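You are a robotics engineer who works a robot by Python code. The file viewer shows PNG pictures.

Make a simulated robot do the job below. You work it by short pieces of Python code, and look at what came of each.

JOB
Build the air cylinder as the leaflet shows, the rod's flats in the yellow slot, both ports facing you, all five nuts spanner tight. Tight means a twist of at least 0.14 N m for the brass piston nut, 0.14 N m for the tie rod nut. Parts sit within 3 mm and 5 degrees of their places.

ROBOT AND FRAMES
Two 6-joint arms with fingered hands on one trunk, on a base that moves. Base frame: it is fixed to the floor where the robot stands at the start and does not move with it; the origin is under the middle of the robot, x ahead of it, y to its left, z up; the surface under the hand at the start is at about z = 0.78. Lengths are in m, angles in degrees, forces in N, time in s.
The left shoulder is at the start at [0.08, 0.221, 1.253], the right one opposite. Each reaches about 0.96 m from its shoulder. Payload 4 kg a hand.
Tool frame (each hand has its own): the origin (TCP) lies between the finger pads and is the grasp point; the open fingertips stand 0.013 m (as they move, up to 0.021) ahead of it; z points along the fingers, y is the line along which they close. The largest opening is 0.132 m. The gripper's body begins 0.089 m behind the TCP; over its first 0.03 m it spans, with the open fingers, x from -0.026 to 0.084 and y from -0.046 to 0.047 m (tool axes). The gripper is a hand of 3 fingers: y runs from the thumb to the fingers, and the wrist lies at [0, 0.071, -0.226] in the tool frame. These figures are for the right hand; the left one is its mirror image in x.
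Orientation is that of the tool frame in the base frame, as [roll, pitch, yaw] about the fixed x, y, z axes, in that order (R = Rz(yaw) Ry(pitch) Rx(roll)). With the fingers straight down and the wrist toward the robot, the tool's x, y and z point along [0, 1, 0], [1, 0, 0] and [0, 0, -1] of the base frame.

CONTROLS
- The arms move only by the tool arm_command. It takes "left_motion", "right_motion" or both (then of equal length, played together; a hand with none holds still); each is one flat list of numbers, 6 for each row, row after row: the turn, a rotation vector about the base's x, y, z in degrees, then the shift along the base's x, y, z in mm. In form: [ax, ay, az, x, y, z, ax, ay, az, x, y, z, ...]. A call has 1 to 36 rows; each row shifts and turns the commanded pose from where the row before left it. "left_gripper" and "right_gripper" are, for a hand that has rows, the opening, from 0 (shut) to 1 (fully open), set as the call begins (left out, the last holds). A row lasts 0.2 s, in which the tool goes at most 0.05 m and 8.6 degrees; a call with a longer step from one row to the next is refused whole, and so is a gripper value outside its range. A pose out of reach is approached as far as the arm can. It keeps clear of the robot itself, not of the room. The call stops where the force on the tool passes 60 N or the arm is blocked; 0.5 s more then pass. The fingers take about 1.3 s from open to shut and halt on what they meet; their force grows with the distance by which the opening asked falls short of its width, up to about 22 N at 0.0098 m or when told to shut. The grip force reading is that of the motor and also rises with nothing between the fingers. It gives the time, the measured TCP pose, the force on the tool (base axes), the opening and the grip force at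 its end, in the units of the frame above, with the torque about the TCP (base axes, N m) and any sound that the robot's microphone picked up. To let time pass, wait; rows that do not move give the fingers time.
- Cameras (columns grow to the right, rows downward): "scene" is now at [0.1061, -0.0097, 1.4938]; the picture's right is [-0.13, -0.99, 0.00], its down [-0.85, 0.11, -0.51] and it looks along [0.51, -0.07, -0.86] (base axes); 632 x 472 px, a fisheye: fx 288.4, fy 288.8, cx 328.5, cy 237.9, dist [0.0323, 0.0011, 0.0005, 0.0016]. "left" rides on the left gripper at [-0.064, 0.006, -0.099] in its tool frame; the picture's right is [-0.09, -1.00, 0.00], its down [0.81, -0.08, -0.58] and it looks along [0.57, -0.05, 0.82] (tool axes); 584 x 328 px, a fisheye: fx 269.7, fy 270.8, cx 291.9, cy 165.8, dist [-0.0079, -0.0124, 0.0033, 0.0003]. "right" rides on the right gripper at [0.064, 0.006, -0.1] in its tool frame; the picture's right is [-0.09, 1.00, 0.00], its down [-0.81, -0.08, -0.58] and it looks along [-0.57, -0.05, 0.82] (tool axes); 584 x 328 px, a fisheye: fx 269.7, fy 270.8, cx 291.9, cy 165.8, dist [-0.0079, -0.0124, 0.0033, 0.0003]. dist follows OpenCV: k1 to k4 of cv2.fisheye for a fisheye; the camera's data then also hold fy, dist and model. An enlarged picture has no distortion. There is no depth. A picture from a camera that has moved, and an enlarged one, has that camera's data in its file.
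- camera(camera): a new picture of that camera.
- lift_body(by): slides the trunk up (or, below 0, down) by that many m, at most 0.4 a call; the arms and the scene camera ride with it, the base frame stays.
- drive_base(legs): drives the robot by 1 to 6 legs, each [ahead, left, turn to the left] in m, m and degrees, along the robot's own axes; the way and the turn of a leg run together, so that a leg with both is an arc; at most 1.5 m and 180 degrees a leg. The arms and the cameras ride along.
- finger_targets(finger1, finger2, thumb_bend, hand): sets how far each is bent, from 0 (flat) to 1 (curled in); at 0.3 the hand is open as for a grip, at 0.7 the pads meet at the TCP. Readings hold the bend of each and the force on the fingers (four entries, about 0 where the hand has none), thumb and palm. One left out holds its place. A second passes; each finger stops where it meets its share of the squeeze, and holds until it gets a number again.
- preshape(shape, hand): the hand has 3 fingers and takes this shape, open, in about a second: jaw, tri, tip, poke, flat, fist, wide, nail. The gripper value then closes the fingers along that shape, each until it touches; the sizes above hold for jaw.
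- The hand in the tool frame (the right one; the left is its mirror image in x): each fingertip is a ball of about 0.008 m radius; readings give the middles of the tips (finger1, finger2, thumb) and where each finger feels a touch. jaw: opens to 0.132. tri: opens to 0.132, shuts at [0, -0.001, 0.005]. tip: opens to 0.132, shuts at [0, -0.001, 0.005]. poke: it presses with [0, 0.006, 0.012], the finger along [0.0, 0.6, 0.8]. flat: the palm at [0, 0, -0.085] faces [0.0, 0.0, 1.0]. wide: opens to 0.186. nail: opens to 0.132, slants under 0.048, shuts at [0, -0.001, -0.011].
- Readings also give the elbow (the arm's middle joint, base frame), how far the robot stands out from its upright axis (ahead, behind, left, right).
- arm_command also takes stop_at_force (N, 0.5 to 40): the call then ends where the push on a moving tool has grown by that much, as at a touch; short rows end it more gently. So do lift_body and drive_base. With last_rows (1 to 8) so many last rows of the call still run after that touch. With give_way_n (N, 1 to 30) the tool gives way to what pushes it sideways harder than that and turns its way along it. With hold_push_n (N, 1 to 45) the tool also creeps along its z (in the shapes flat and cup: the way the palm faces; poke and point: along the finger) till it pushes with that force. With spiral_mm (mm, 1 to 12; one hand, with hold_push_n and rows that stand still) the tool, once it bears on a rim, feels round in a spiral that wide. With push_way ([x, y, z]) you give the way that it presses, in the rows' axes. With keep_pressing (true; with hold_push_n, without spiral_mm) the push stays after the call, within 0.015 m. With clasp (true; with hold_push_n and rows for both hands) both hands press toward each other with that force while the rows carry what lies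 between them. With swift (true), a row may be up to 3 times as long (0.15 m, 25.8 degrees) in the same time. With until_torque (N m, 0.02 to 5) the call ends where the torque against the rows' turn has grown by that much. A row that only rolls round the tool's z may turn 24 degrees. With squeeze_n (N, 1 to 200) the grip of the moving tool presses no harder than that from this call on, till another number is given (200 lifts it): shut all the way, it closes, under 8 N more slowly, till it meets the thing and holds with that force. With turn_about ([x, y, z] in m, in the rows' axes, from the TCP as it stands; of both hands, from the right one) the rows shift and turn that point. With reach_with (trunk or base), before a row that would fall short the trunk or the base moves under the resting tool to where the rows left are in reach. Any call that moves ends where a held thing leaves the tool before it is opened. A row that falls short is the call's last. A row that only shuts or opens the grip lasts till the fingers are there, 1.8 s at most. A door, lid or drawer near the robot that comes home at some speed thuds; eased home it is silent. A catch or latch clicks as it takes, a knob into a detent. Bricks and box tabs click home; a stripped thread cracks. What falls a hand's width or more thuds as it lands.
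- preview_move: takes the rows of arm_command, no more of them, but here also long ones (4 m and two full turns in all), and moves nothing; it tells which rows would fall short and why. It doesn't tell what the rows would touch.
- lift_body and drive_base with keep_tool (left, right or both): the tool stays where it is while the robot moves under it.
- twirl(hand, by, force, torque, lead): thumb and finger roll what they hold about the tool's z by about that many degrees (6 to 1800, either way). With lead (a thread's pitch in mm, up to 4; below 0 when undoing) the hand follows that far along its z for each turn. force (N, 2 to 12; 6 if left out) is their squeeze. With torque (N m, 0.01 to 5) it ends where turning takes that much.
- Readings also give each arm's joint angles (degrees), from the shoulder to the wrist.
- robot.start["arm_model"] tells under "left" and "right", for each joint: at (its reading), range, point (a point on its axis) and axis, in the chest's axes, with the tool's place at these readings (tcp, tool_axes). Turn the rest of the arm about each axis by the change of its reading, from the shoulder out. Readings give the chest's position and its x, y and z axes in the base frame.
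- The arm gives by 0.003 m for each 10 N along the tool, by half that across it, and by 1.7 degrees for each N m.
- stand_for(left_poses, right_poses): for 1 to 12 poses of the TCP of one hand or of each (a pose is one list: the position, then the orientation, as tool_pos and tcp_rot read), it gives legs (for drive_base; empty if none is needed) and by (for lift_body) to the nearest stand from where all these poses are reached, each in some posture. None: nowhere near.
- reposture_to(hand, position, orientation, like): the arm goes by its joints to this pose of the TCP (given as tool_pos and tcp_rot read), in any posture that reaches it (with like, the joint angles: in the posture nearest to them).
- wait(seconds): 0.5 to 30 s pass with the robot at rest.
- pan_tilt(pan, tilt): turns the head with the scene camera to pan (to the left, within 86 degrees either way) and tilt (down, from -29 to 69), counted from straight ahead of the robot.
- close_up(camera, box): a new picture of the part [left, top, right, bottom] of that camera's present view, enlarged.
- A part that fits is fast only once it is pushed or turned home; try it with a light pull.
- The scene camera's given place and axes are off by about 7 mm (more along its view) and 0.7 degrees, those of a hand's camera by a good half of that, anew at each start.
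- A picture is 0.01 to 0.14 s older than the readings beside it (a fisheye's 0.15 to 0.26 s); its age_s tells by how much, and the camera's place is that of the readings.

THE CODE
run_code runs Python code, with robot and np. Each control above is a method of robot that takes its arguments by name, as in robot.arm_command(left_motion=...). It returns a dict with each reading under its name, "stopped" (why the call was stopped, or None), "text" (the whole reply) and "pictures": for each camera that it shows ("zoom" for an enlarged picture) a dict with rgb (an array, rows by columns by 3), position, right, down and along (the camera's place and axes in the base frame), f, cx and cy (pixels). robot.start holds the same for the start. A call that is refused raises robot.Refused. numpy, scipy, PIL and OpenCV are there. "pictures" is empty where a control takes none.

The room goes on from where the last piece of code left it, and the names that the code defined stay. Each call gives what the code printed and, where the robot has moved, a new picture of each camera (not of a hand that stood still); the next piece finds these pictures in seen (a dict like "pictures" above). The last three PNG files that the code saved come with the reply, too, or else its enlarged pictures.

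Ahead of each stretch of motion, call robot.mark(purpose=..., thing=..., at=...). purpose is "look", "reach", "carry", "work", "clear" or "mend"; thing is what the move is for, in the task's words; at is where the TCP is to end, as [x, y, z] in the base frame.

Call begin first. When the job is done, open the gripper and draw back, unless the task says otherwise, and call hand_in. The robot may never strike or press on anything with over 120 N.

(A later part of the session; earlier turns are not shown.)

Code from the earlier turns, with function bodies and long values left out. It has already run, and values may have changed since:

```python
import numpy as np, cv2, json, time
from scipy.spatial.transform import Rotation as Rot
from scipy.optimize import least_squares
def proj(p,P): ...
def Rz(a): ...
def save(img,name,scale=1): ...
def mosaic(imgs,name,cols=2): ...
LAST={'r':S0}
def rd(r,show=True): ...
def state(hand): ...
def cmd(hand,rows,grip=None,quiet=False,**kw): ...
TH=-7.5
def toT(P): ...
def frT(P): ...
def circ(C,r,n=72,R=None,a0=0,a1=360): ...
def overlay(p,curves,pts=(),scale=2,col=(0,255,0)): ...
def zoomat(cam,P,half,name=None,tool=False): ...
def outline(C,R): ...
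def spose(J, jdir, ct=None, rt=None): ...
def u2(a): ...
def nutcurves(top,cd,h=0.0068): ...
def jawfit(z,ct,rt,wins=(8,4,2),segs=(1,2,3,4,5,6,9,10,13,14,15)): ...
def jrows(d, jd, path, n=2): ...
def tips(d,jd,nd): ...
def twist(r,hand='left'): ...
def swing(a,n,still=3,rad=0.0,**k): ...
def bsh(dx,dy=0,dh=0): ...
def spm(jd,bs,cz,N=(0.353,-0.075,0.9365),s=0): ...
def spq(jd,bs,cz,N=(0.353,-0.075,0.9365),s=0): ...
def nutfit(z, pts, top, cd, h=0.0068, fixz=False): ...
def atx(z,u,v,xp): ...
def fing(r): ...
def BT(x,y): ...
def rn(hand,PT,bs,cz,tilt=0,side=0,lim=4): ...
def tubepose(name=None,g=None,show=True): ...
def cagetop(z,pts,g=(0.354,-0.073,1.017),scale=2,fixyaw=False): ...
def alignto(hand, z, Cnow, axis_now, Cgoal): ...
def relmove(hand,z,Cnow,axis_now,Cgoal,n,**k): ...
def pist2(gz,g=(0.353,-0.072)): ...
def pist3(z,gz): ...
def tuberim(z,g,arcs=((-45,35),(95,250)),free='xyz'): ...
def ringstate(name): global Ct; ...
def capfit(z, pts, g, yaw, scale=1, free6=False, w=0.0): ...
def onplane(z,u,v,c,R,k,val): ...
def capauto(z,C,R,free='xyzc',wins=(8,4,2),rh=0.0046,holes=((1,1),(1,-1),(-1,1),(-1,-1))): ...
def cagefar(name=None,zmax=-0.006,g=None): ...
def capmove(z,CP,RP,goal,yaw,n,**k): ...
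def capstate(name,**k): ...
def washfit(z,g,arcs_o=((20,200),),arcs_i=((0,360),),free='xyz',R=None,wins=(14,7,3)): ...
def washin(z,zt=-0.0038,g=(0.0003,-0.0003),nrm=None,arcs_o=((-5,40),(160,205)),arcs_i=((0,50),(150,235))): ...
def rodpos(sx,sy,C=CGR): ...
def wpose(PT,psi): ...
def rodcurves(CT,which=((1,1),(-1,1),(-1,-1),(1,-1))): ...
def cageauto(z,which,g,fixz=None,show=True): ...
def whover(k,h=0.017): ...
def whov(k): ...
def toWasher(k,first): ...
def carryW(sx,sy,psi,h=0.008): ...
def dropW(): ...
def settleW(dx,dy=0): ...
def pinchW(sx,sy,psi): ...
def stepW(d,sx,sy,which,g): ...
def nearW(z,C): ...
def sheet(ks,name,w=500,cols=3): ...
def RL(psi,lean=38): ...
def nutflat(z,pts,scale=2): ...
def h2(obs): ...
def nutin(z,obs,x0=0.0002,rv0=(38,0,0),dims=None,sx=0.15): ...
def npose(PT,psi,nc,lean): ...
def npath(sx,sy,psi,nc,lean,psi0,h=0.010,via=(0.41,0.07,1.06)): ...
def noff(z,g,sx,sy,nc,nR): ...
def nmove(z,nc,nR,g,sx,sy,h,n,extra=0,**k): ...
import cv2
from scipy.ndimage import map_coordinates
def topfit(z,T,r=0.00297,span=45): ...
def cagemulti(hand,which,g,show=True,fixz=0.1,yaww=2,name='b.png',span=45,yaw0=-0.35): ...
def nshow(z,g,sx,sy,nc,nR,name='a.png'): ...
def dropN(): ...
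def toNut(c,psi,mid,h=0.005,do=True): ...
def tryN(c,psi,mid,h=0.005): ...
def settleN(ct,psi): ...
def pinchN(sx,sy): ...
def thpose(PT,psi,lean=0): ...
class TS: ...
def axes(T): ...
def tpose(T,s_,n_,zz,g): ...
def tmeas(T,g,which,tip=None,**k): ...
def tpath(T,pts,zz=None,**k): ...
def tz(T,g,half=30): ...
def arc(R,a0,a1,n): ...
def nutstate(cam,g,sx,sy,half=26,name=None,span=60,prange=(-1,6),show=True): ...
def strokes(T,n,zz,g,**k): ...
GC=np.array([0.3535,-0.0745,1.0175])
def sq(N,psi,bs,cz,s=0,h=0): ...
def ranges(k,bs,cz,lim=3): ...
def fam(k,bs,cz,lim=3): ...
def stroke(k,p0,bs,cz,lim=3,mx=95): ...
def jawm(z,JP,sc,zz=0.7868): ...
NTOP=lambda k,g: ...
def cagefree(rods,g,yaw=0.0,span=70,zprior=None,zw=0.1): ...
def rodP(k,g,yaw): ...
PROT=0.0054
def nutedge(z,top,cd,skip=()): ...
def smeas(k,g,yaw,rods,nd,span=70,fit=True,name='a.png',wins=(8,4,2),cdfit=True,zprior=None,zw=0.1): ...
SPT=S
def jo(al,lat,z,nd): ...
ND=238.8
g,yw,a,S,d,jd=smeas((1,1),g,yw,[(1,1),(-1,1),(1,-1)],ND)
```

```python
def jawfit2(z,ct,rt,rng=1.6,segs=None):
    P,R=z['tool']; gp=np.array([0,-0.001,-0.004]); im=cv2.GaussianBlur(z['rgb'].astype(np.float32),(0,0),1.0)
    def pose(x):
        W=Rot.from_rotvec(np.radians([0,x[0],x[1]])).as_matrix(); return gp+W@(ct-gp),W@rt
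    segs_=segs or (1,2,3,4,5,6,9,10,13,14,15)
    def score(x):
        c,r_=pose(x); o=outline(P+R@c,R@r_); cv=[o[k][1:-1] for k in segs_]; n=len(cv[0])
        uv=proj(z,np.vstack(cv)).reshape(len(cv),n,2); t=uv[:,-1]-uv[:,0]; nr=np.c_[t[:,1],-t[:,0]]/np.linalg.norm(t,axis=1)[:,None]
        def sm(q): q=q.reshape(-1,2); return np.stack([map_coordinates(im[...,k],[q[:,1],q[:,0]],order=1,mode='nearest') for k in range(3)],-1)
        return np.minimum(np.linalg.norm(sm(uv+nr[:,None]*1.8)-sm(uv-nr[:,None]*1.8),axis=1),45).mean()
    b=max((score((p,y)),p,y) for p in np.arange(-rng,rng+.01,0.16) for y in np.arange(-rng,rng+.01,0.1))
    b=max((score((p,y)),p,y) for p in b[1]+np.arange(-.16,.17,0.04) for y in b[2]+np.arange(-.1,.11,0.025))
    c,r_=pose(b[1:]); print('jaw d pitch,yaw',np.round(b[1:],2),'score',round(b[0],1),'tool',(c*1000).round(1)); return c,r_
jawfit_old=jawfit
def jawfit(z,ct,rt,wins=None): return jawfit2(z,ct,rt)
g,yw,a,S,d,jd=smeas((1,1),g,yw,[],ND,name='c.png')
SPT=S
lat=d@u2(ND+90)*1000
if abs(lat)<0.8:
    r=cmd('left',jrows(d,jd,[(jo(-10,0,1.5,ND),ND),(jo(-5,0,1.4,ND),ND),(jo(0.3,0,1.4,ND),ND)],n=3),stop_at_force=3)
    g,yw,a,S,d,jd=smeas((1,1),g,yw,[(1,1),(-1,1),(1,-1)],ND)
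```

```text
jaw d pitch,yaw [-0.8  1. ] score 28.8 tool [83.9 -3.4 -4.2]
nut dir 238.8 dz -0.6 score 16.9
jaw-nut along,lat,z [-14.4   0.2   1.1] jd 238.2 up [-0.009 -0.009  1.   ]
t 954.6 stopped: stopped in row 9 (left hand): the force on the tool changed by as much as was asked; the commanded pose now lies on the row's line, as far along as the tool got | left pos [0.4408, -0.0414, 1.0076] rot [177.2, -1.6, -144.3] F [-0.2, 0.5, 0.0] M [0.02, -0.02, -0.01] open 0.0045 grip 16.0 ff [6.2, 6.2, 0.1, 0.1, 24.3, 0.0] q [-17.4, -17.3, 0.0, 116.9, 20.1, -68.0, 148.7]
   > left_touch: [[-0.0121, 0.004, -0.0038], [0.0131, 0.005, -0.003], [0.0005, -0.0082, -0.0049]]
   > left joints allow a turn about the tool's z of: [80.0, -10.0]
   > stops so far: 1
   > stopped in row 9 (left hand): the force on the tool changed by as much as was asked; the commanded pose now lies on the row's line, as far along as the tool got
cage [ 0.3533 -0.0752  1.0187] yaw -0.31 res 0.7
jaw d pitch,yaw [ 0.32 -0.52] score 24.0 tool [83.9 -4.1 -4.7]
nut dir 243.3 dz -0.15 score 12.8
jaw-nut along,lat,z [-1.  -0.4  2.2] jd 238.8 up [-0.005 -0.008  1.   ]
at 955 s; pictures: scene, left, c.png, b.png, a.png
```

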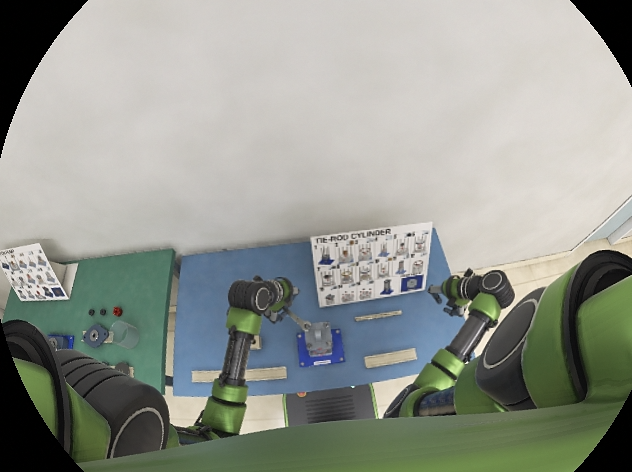

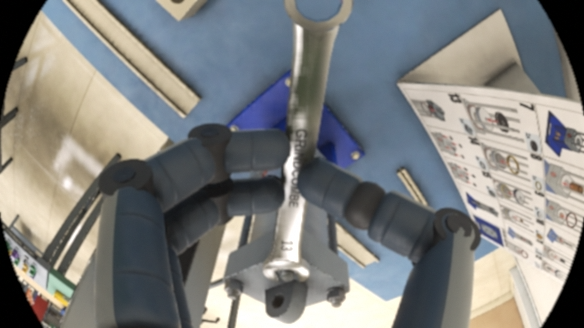

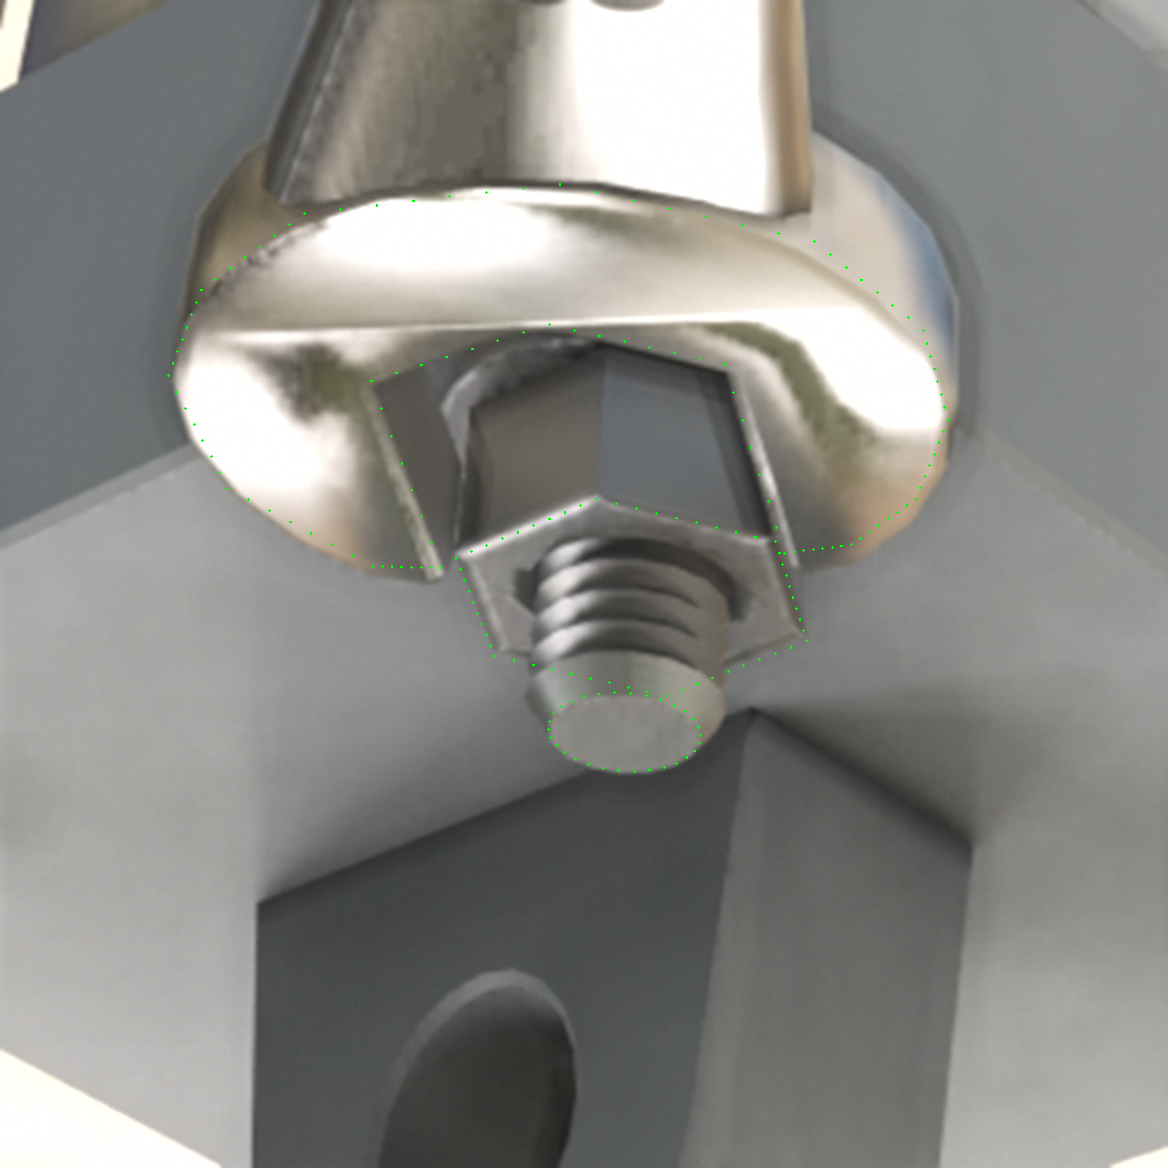

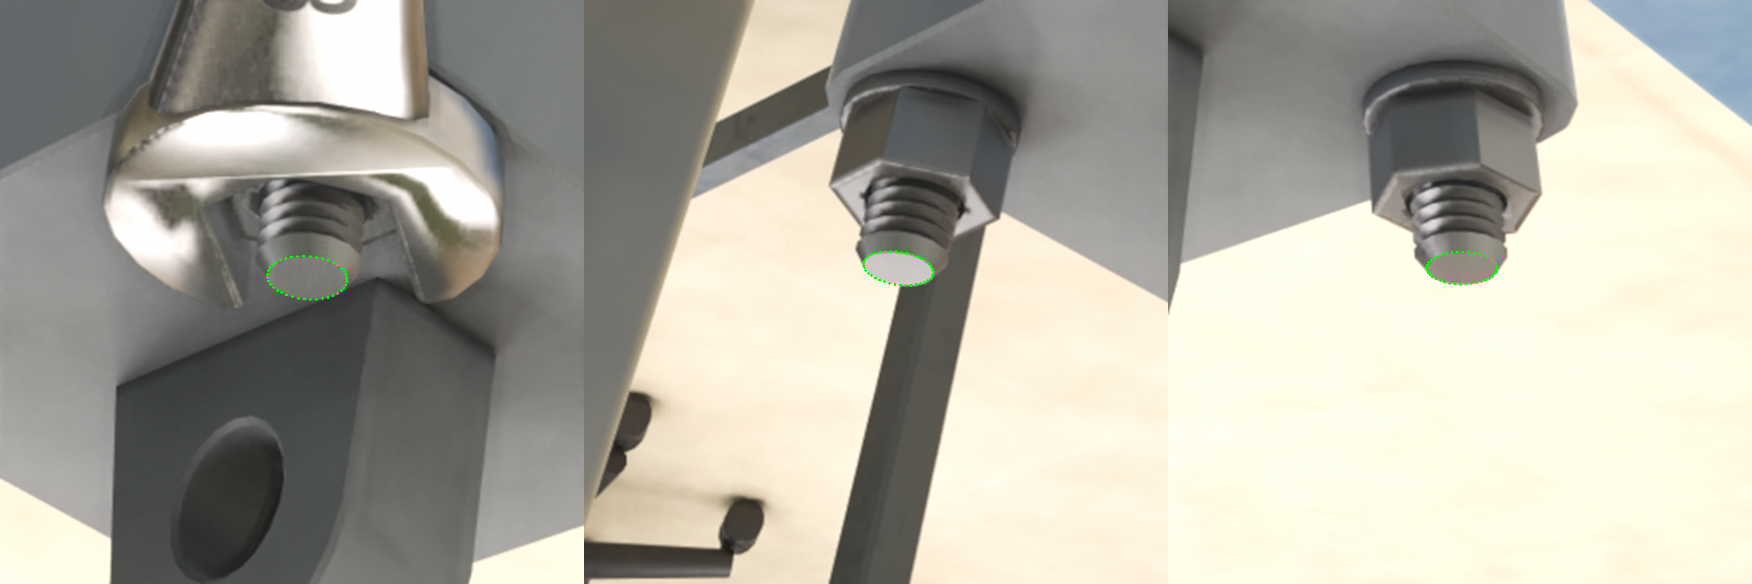

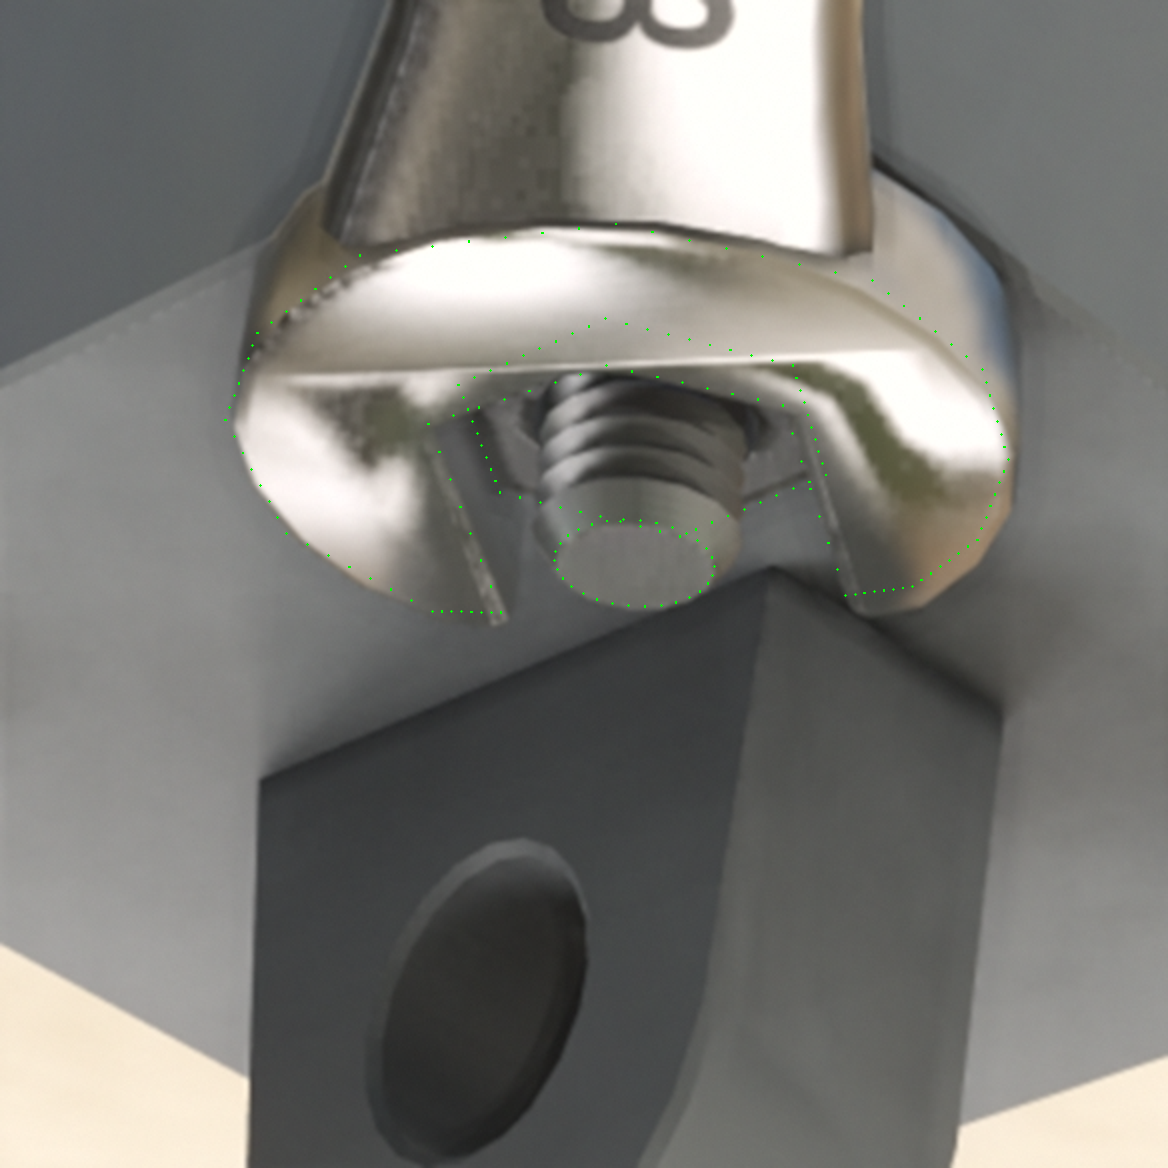

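```python
SPT=S
def swing2(a,n,dz=0,rad=0.0,still=0,**k):
    P,R=state('left'); arm=R@SPT[0]; u=arm/np.linalg.norm(arm)*rad/n
    rows=[0,0,a/n,u[0],u[1],dz/n]*n+[0.0]*6*still
    r=cmd('left',[float(x) for x in rows],turn_about=[float(x) for x in arm],quiet=True,**k); T=twist(r)
    P,R=state('left'); jd=np.degrees(np.arctan2(*toT(R@SPT[1][:,0])[1::-1]))%360
    print('   t',r['clock'],'jd',round(jd,1),'fing',fing(r),'ff',r['left_finger forces'],'stopped',r['stopped'],[l for l in r['text'].split('\n') if 'sound' in l or 'heard' in l]); return r,T
print('idle',fing(LAST['r']))
r,T=swing2(-12,5,dz=-1.0,stop_at_force=5)
if not r['stopped'] and T<0.17: r,T=swing2(-12,5,stop_at_force=5)
a=zoomat('left',SPT[0]+[0.006,0,0],30,'sm',tool=True); P,R=a['tool']; save(overlay(a,outline(P+R@SPT[0],R@SPT[1])),'a.png')
```

```text
idle -0.975
TWIST 0.024 M -0.02 F along -1.57 F tang 0.52 Fz 0.5
   t 956.0 jd 227.4 fing -1.084 ff [6.0, 7.3, 0.0, 0.0, 25.5, 0.0] stopped None []
TWIST 0.069 M -0.01 F along -1.99 F tang 0.94 Fz -1.1
   t 957.6 jd 215.2 fing -0.982 ff [6.2, 7.0, 0.0, 0.0, 24.8, 0.0] stopped None []
at 958 s; pictures: scene, left, a.png
```

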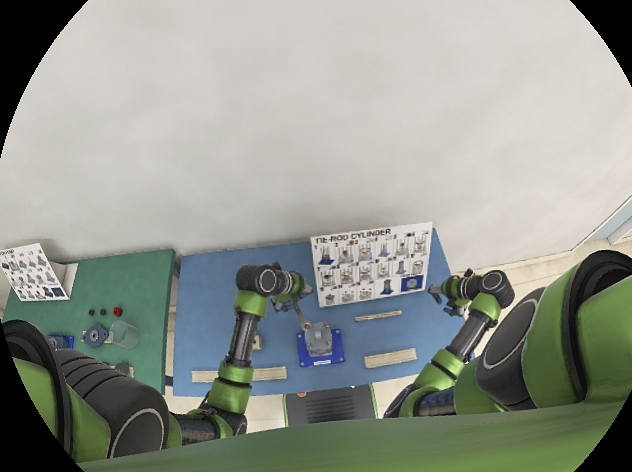

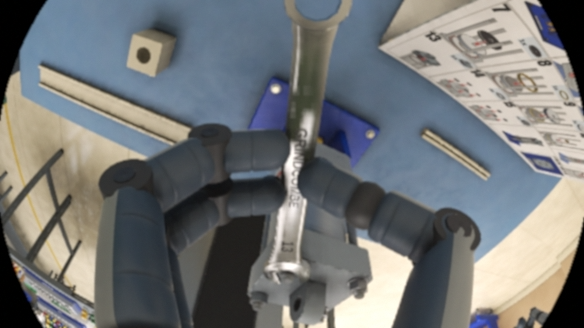

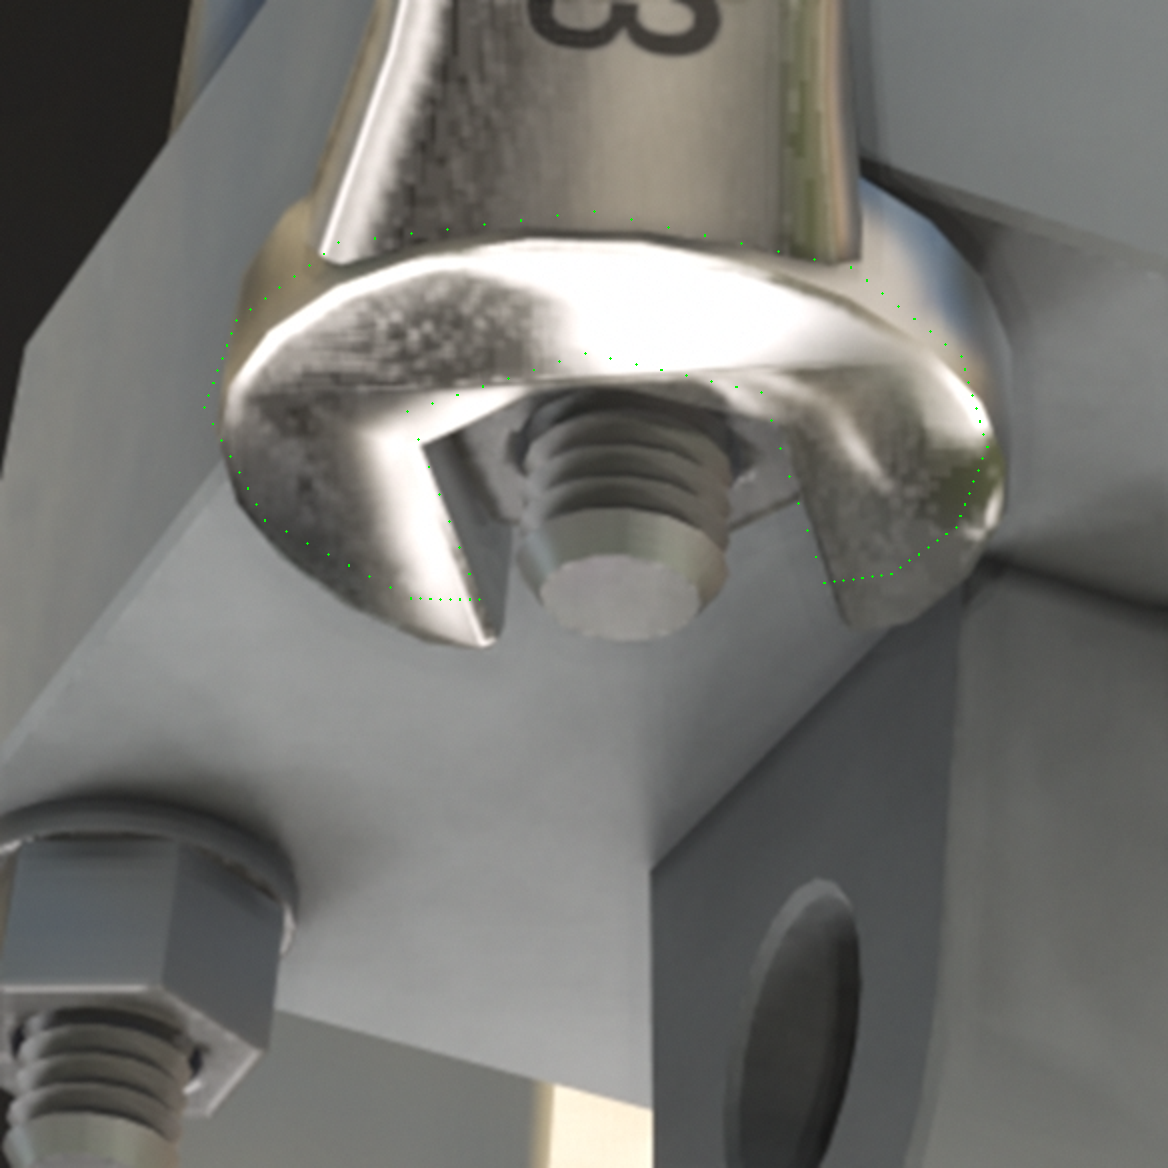

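```python
def twmean(n=2,s=0.6):
    Ts=[]
    for k in range(n):
        r=rd(robot.wait(seconds=s),False); P,R=state('left'); arm=R@SPT[0]; F=np.array(r['left_mean force']); M=np.array(r['left_moment'])
        Ts.append((M[2],np.cross(-arm,F)[2],F@arm/np.linalg.norm(arm),F[2]))
    m=np.mean(Ts,0); print('MEAN twist %.3f (M %.3f, F part %.3f) along %.1f Fz %.1f'%(m[0]+m[1],*m)); return m[0]+m[1]
r,T=swing2(-12,5,stop_at_force=5)
if not r['stopped'] and T<0.2: r,T=swing2(-10,4,stop_at_force=5)
T=twmean(1,0.8)
a=zoomat('left',SPT[0]+[0.006,0,0],30,'sm',tool=True); P,R=a['tool']; save(overlay(a,outline(P+R@SPT[0],R@SPT[1])),'a.png')
```

```text
TWIST 0.196 M 0.09 F along -2.63 F tang 1.26 Fz -0.9
   t 959.1 jd 203.2 fing -0.967 ff [7.1, 6.1, 0.0, 0.1, 24.9, 0.1] stopped None []
TWIST 0.199 M 0.03 F along -1.87 F tang 2.02 Fz -1.2
   t 960.4 jd 193.5 fing -0.956 ff [6.9, 7.4, 0.0, 0.0, 25.4, 0.0] stopped None []
MEAN twist 0.055 (M -0.070, F part 0.125) along -2.6 Fz 0.2
at 961 s; pictures: scene, left, a.png
```

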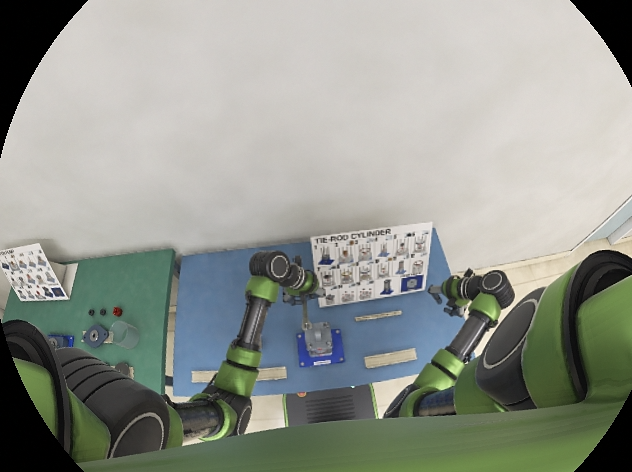

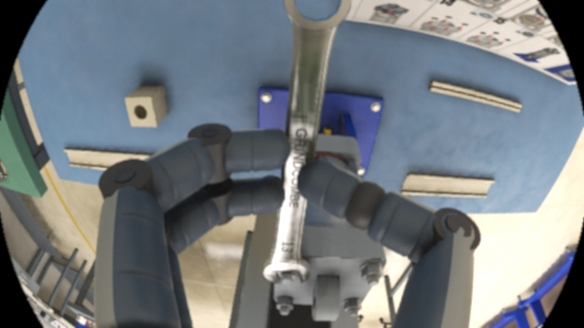

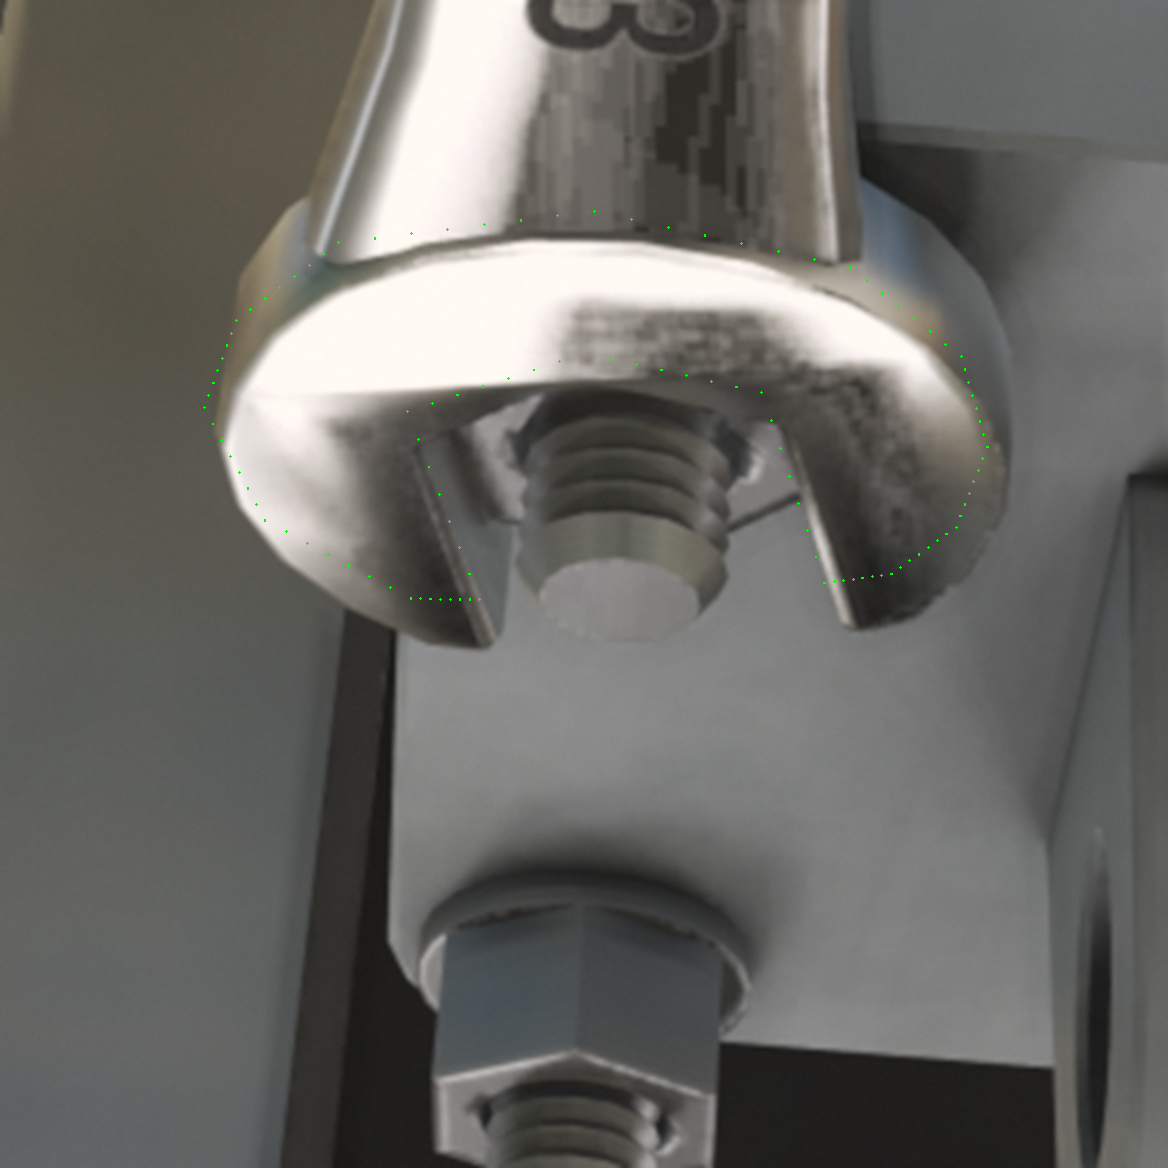

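```python
def twmean(n=6,s=0.5):
    Ts=[]
    for k in range(n):
        r=rd(robot.wait(seconds=s),False); P,R=state('left'); arm=R@SPT[0]; F=np.array(r['left_mean force']); M=np.array(r['left_moment'])
        Ts.append((M[2],np.cross(-arm,F)[2],F@arm/np.linalg.norm(arm),F[2]))
    Ts=np.array(Ts); m=Ts.mean(0); print('MEAN twist %.3f +- %.3f (M %.3f, F part %.3f) along %.1f Fz %.1f'%(m[0]+m[1],np.std(Ts[:,0]+Ts[:,1])/np.sqrt(max(n-1,1)),*m),Ts[:,0],Ts[:,1].round(2)); return m[0]+m[1]
T=twmean(6)
```

```text
MEAN twist 0.050 +- 0.008 (M -0.033, F part 0.084) along -2.5 Fz 0.4 [-0.06 -0.01 -0.04 -0.03 -0.02 -0.04] [0.08 0.08 0.11 0.08 0.06 0.08]
at 964 s; pictures: scene
```

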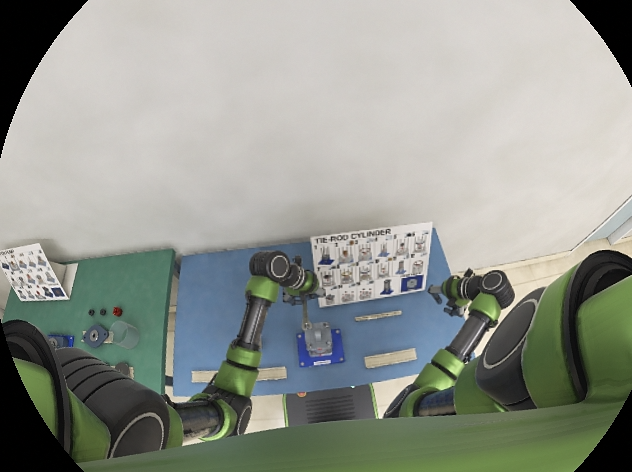

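```python
for k in range(2):
    r,T=swing2(-10,4,stop_at_force=5)
    Tm=twmean(2)
    if r['stopped'] or Tm>0.2: break
a=zoomat('left',SPT[0]+[0.006,0,0],30,'sm',tool=True); P,R=a['tool']; save(overlay(a,outline(P+R@SPT[0],R@SPT[1])),'a.png')
```

```text
TWIST 0.26 M 0.07 F along -3.09 F tang 2.26 Fz -0.2
   t 965.6 jd 183.7 fing -0.909 ff [7.0, 6.8, 0.0, 0.0, 25.4, 0.0] stopped None []
MEAN twist 0.175 +- 0.000 (M 0.040, F part 0.135) along -3.2 Fz -0.4 [0.04 0.04] [0.14 0.14]
TWIST 0.348 M 0.06 F along -3.98 F tang 3.42 Fz -0.1
   t 968.0 jd 173.8 fing -0.79 ff [7.3, 7.2, 0.0, 0.0, 24.7, 0.0] stopped None []
MEAN twist 0.210 +- 0.046 (M 0.030, F part 0.180) along -3.6 Fz -0.3 [0.04 0.02] [0.22 0.14]
at 969 s; pictures: scene, left, a.png
```

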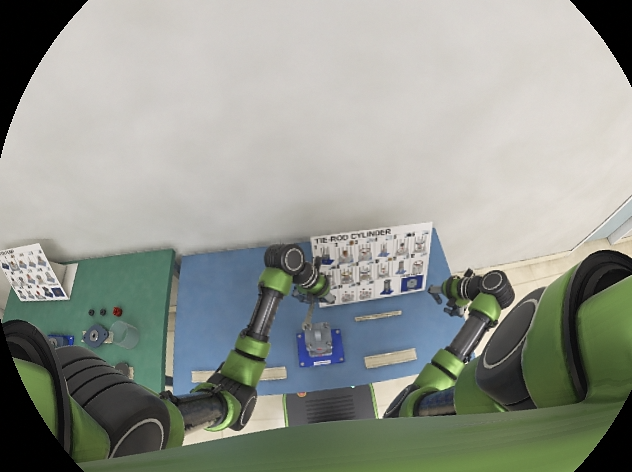

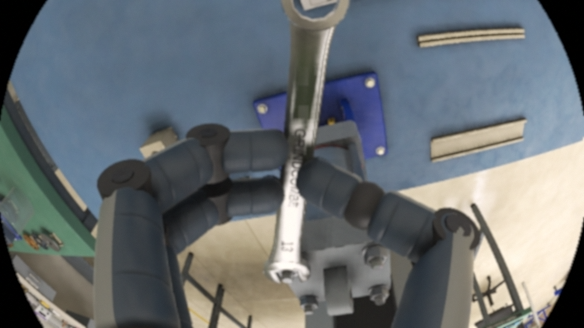

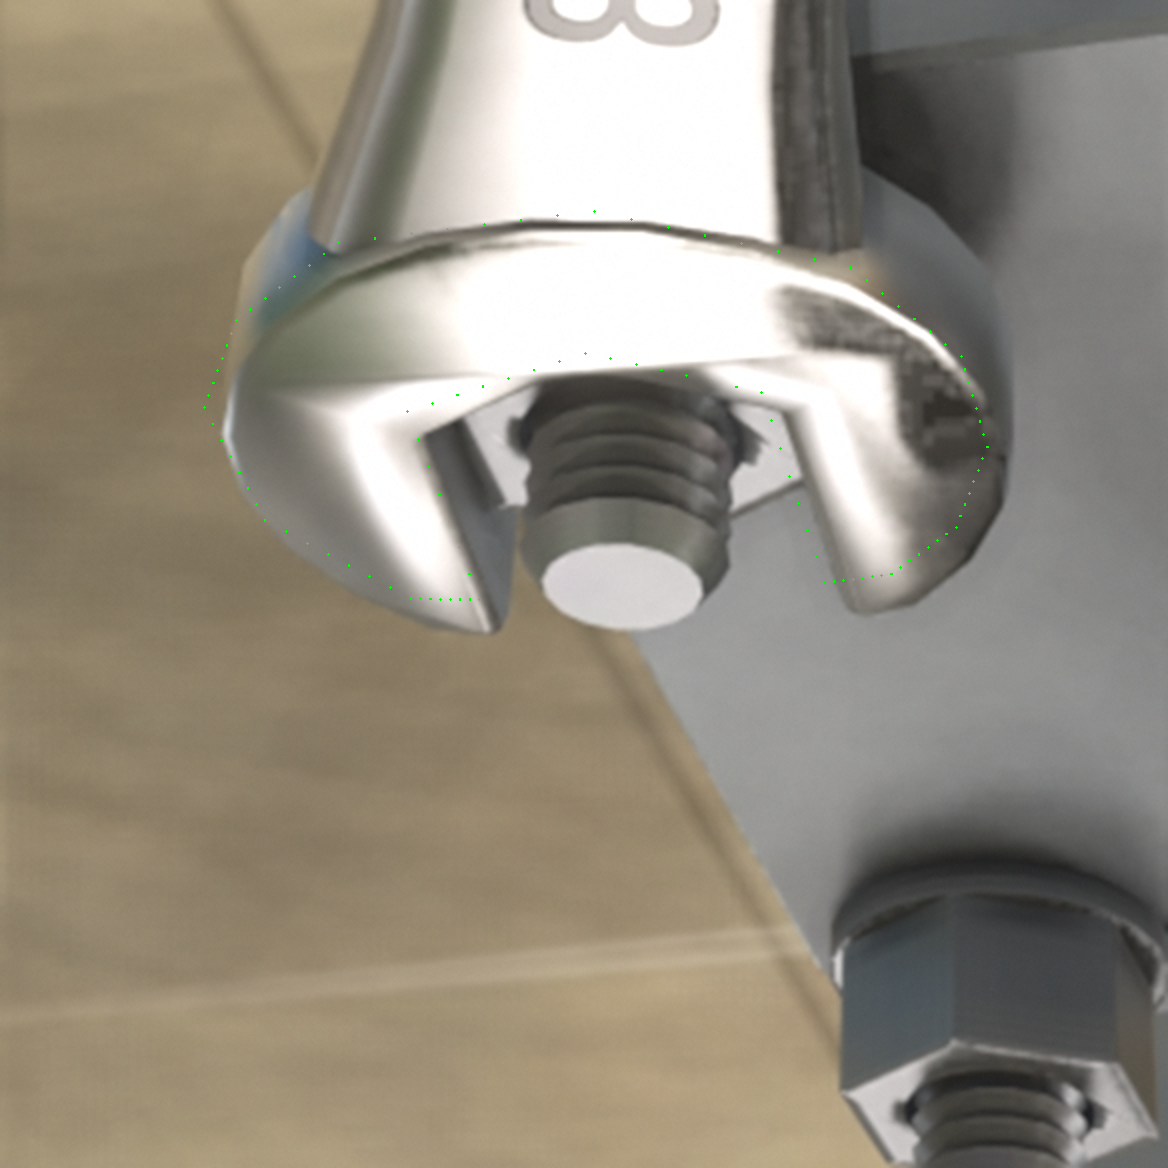

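```python
Tm=twmean(5)
b=zoomat('left',SPT[0]+[0.006,0,0],30,'sm2',tool=True)
mosaic([a['rgb'],b['rgb']],'a.png')
print(LAST['r']['left_tool_pos'],LAST['r']['left_tcp_rot'])
```

```text
MEAN twist 0.124 +- 0.007 (M 0.010, F part 0.114) along -3.3 Fz -0.4 [0.01 0.01 0.01 0.01 0.01] [0.13 0.12 0.12 0.11 0.09]
[0.4491, -0.1329, 1.0061] [177.4, -1.6, 150.2]
at 972 s; pictures: scene, a.png
```

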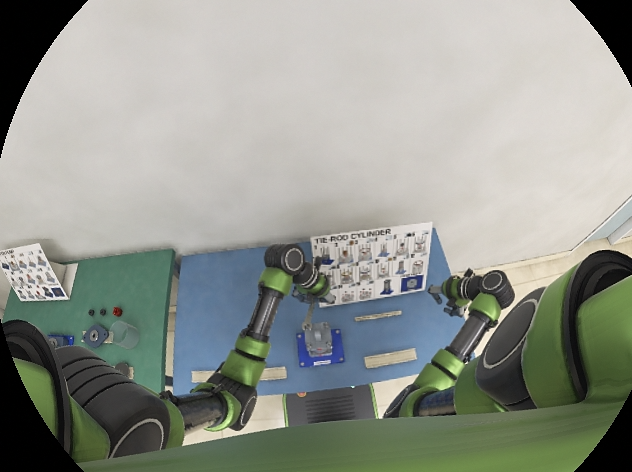

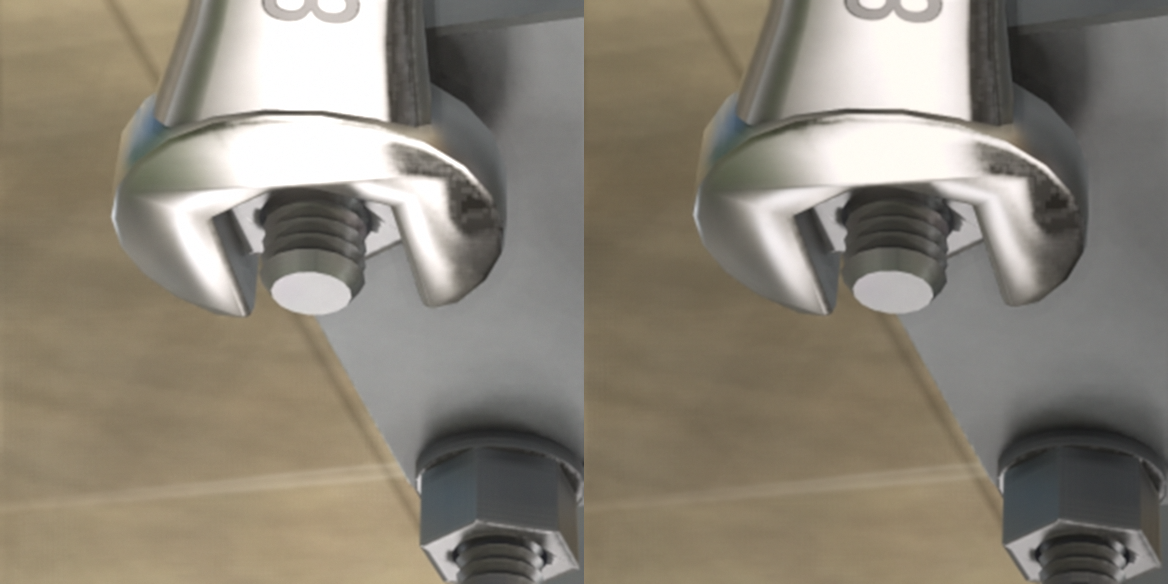

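```python
Ts=[]
for k in range(3):
    r,T=swing2(-1.5,3); Ts.append(T)
print(np.round(Ts,3))
```

```text
TWIST 0.119 M 0.07 F along -2.02 F tang 0.58 Fz -0.9
   t 972.4 jd 172.2 fing -0.951 ff [7.3, 6.3, 0.0, 0.0, 25.5, 0.1] stopped None []
TWIST 0.203 M 0.08 F along -2.27 F tang 1.47 Fz -1.6
   t 973.4 jd 170.3 fing -0.964 ff [7.4, 6.2, 0.0, 0.0, 26.3, 0.1] stopped None []
TWIST 0.19 M 0.08 F along -2.92 F tang 1.3 Fz 0.2
   t 974.3 jd 169.2 fing -0.89 ff [7.5, 6.6, 0.0, 0.0, 25.8, 0.0] stopped None []
[0.119 0.203 0.19 ]
at 974 s; pictures: scene, left
```

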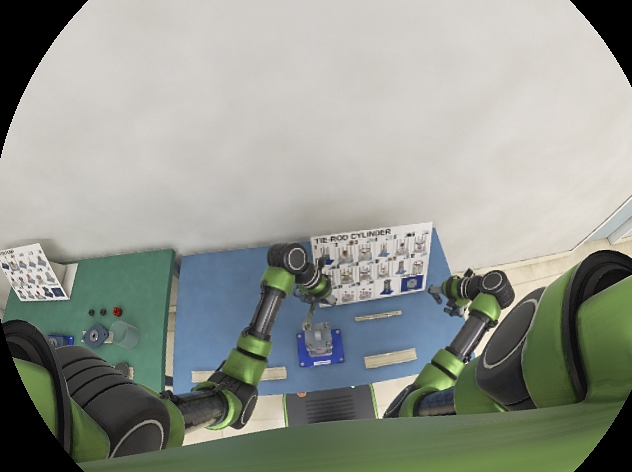

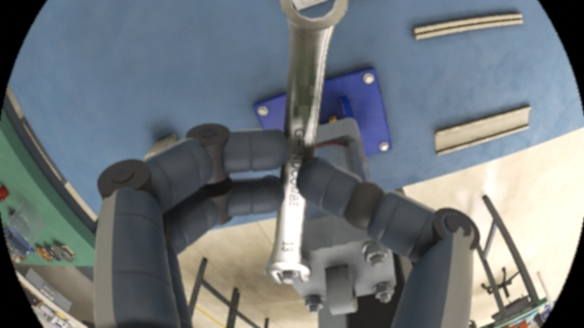

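```python
r,T=swing2(-8,5,rad=-0.3,stop_at_force=6)
Ts=[]
if not r['stopped']:
    for k in range(3):
        r,T=swing2(-2,3); Ts.append(T)
print(np.round(Ts,3))
Tm=twmean(2); Tm=twmean(3)
a=zoomat('left',SPT[0]+[0.006,0,0],30,'sm',tool=True); P,R=a['tool']; save(overlay(a,outline(P+R@SPT[0],R@SPT[1])),'a.png')
```

```text
TWIST 0.427 M 0.16 F along -3.58 F tang 3.17 Fz -1.4
   t 975.7 jd 161.4 fing -0.761 ff [8.9, 6.2, 0.0, 0.0, 26.0, 0.0] stopped None []
TWIST 0.381 M 0.12 F along -3.13 F tang 3.1 Fz -0.1
   t 976.5 jd 159.3 fing -0.81 ff [8.1, 6.4, 0.0, 0.0, 25.5, 0.1] stopped None []
TWIST 0.396 M 0.09 F along -3.16 F tang 3.64 Fz -0.2
   t 977.4 jd 157.0 fing -0.785 ff [7.9, 7.0, 0.0, 0.0, 25.2, 0.0] stopped None []
TWIST 0.239 M 0.09 F along -2.83 F tang 1.77 Fz -1.0
   t 978.4 jd 155.1 fing -0.827 ff [7.8, 6.5, 0.0, 0.0, 25.4, 0.1] stopped None []
[0.381 0.396 0.239]
MEAN twist 0.203 +- 0.006 (M 0.080, F part 0.123) along -2.8 Fz -0.7 [0.09 0.07] [0.12 0.13]
MEAN twist 0.187 +- 0.006 (M 0.073, F part 0.113) along -2.5 Fz -0.6 [0.07 0.06 0.09] [0.11 0.13 0.1 ]
at 981 s; pictures: scene, left, a.png
```

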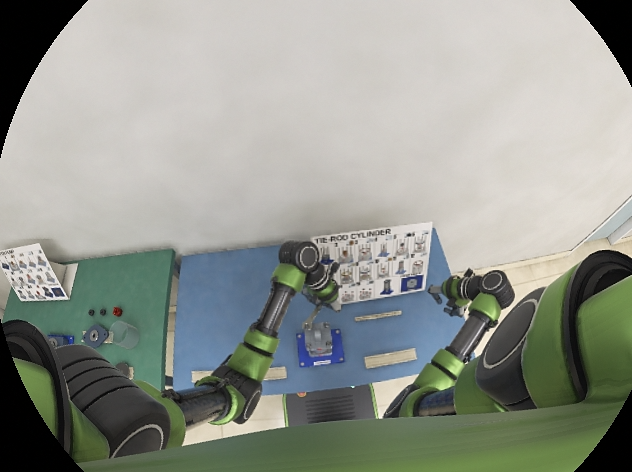

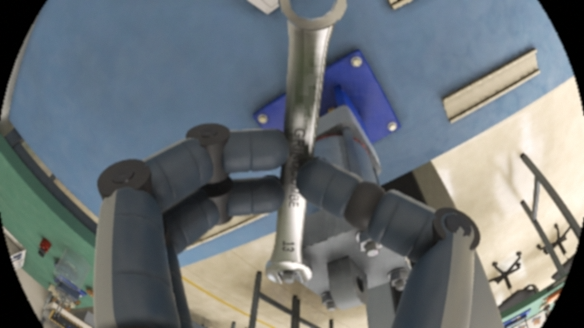

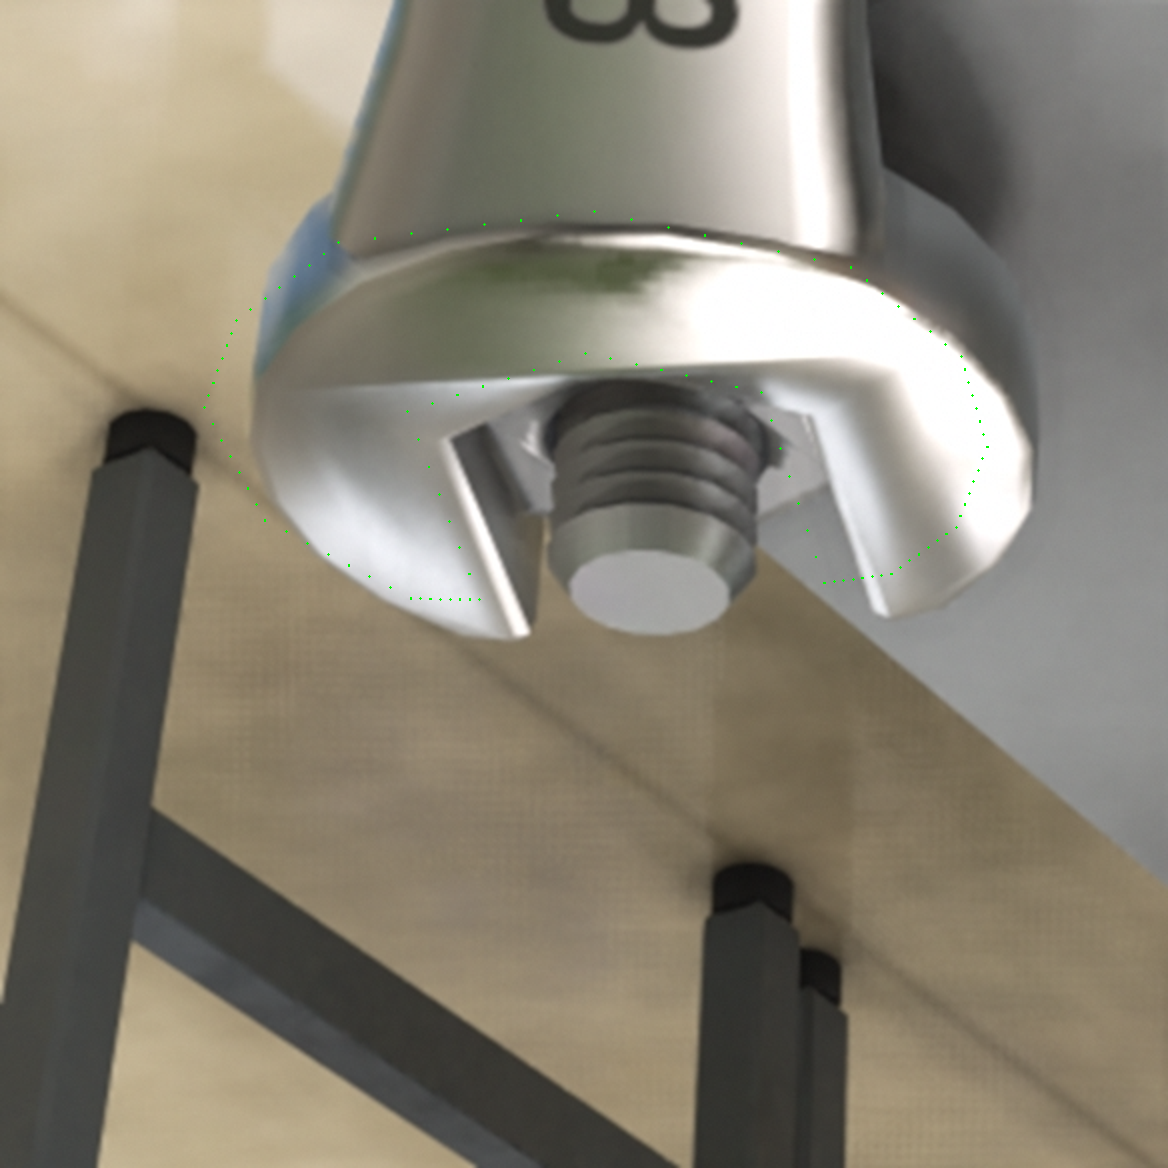

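```python
SPT=jawfit2(a,*SPT,rng=2.0)
P,R=state('left'); jd=np.degrees(np.arctan2(*toT(R@SPT[1][:,0])[1::-1]))%360; print(jd)
robot.mark(purpose='clear',thing='spanner off the far-left tie rod nut',at=(P-frT(0.026*u2(jd))).tolist())
rows=jrows(np.zeros(3),jd,[(jo(-1.5,0,0,jd+2.5),jd+2.5),(jo(-13,0,0.3,jd+2.5),jd+2.5),(jo(-24,0,3,jd+2.5),jd+3.5)],n=3)
r=cmd('left',rows,stop_at_force=7)
a=zoomat('left',SPT[0]+[0.006,0,0],30,'sm',tool=True); P,R=a['tool']; S=jawfit2(a,*SPT,rng=2.0); save(overlay(a,outline(P+R@S[0],R@S[1])),'c.png')
g,yw=cagefree([(1,1),(-1,1),(1,-1)],GC,0,span=100)
```

```text
jaw d pitch,yaw [ 0.72 -1.22] score 31.4 tool [83.8 -5.9 -5.7]
156.25468387096385
t 983.4 stopped: None | left pos [0.4583, -0.1622, 1.0092] rot [177.5, -1.4, 134.9] F [0.7, -0.4, -0.6] M [-0.02, 0.01, -0.01] open 0.0045 grip 16.2 ff [6.6, 6.2, 0.0, 0.1, 27.1, 0.1] q [-28.5, 5.7, 0.0, 94.3, 38.1, -104.5, 89.7]
   > left_touch: [[-0.014, 0.0052, -0.004], [0.0105, 0.0055, -0.0031], [0.0009, -0.0078, -0.0039]]
   > left joints allow a turn about the tool's z of: [10.0, -80.0]
   > stops so far: 1
jaw d pitch,yaw [-0.4  0.3] score 31.9 tool [83.8 -5.5 -5.1]
cage [ 0.3542 -0.0742  1.0193] yaw -0.03 res 0.63
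at 983 s; pictures: scene, left, c.png, b.png
```

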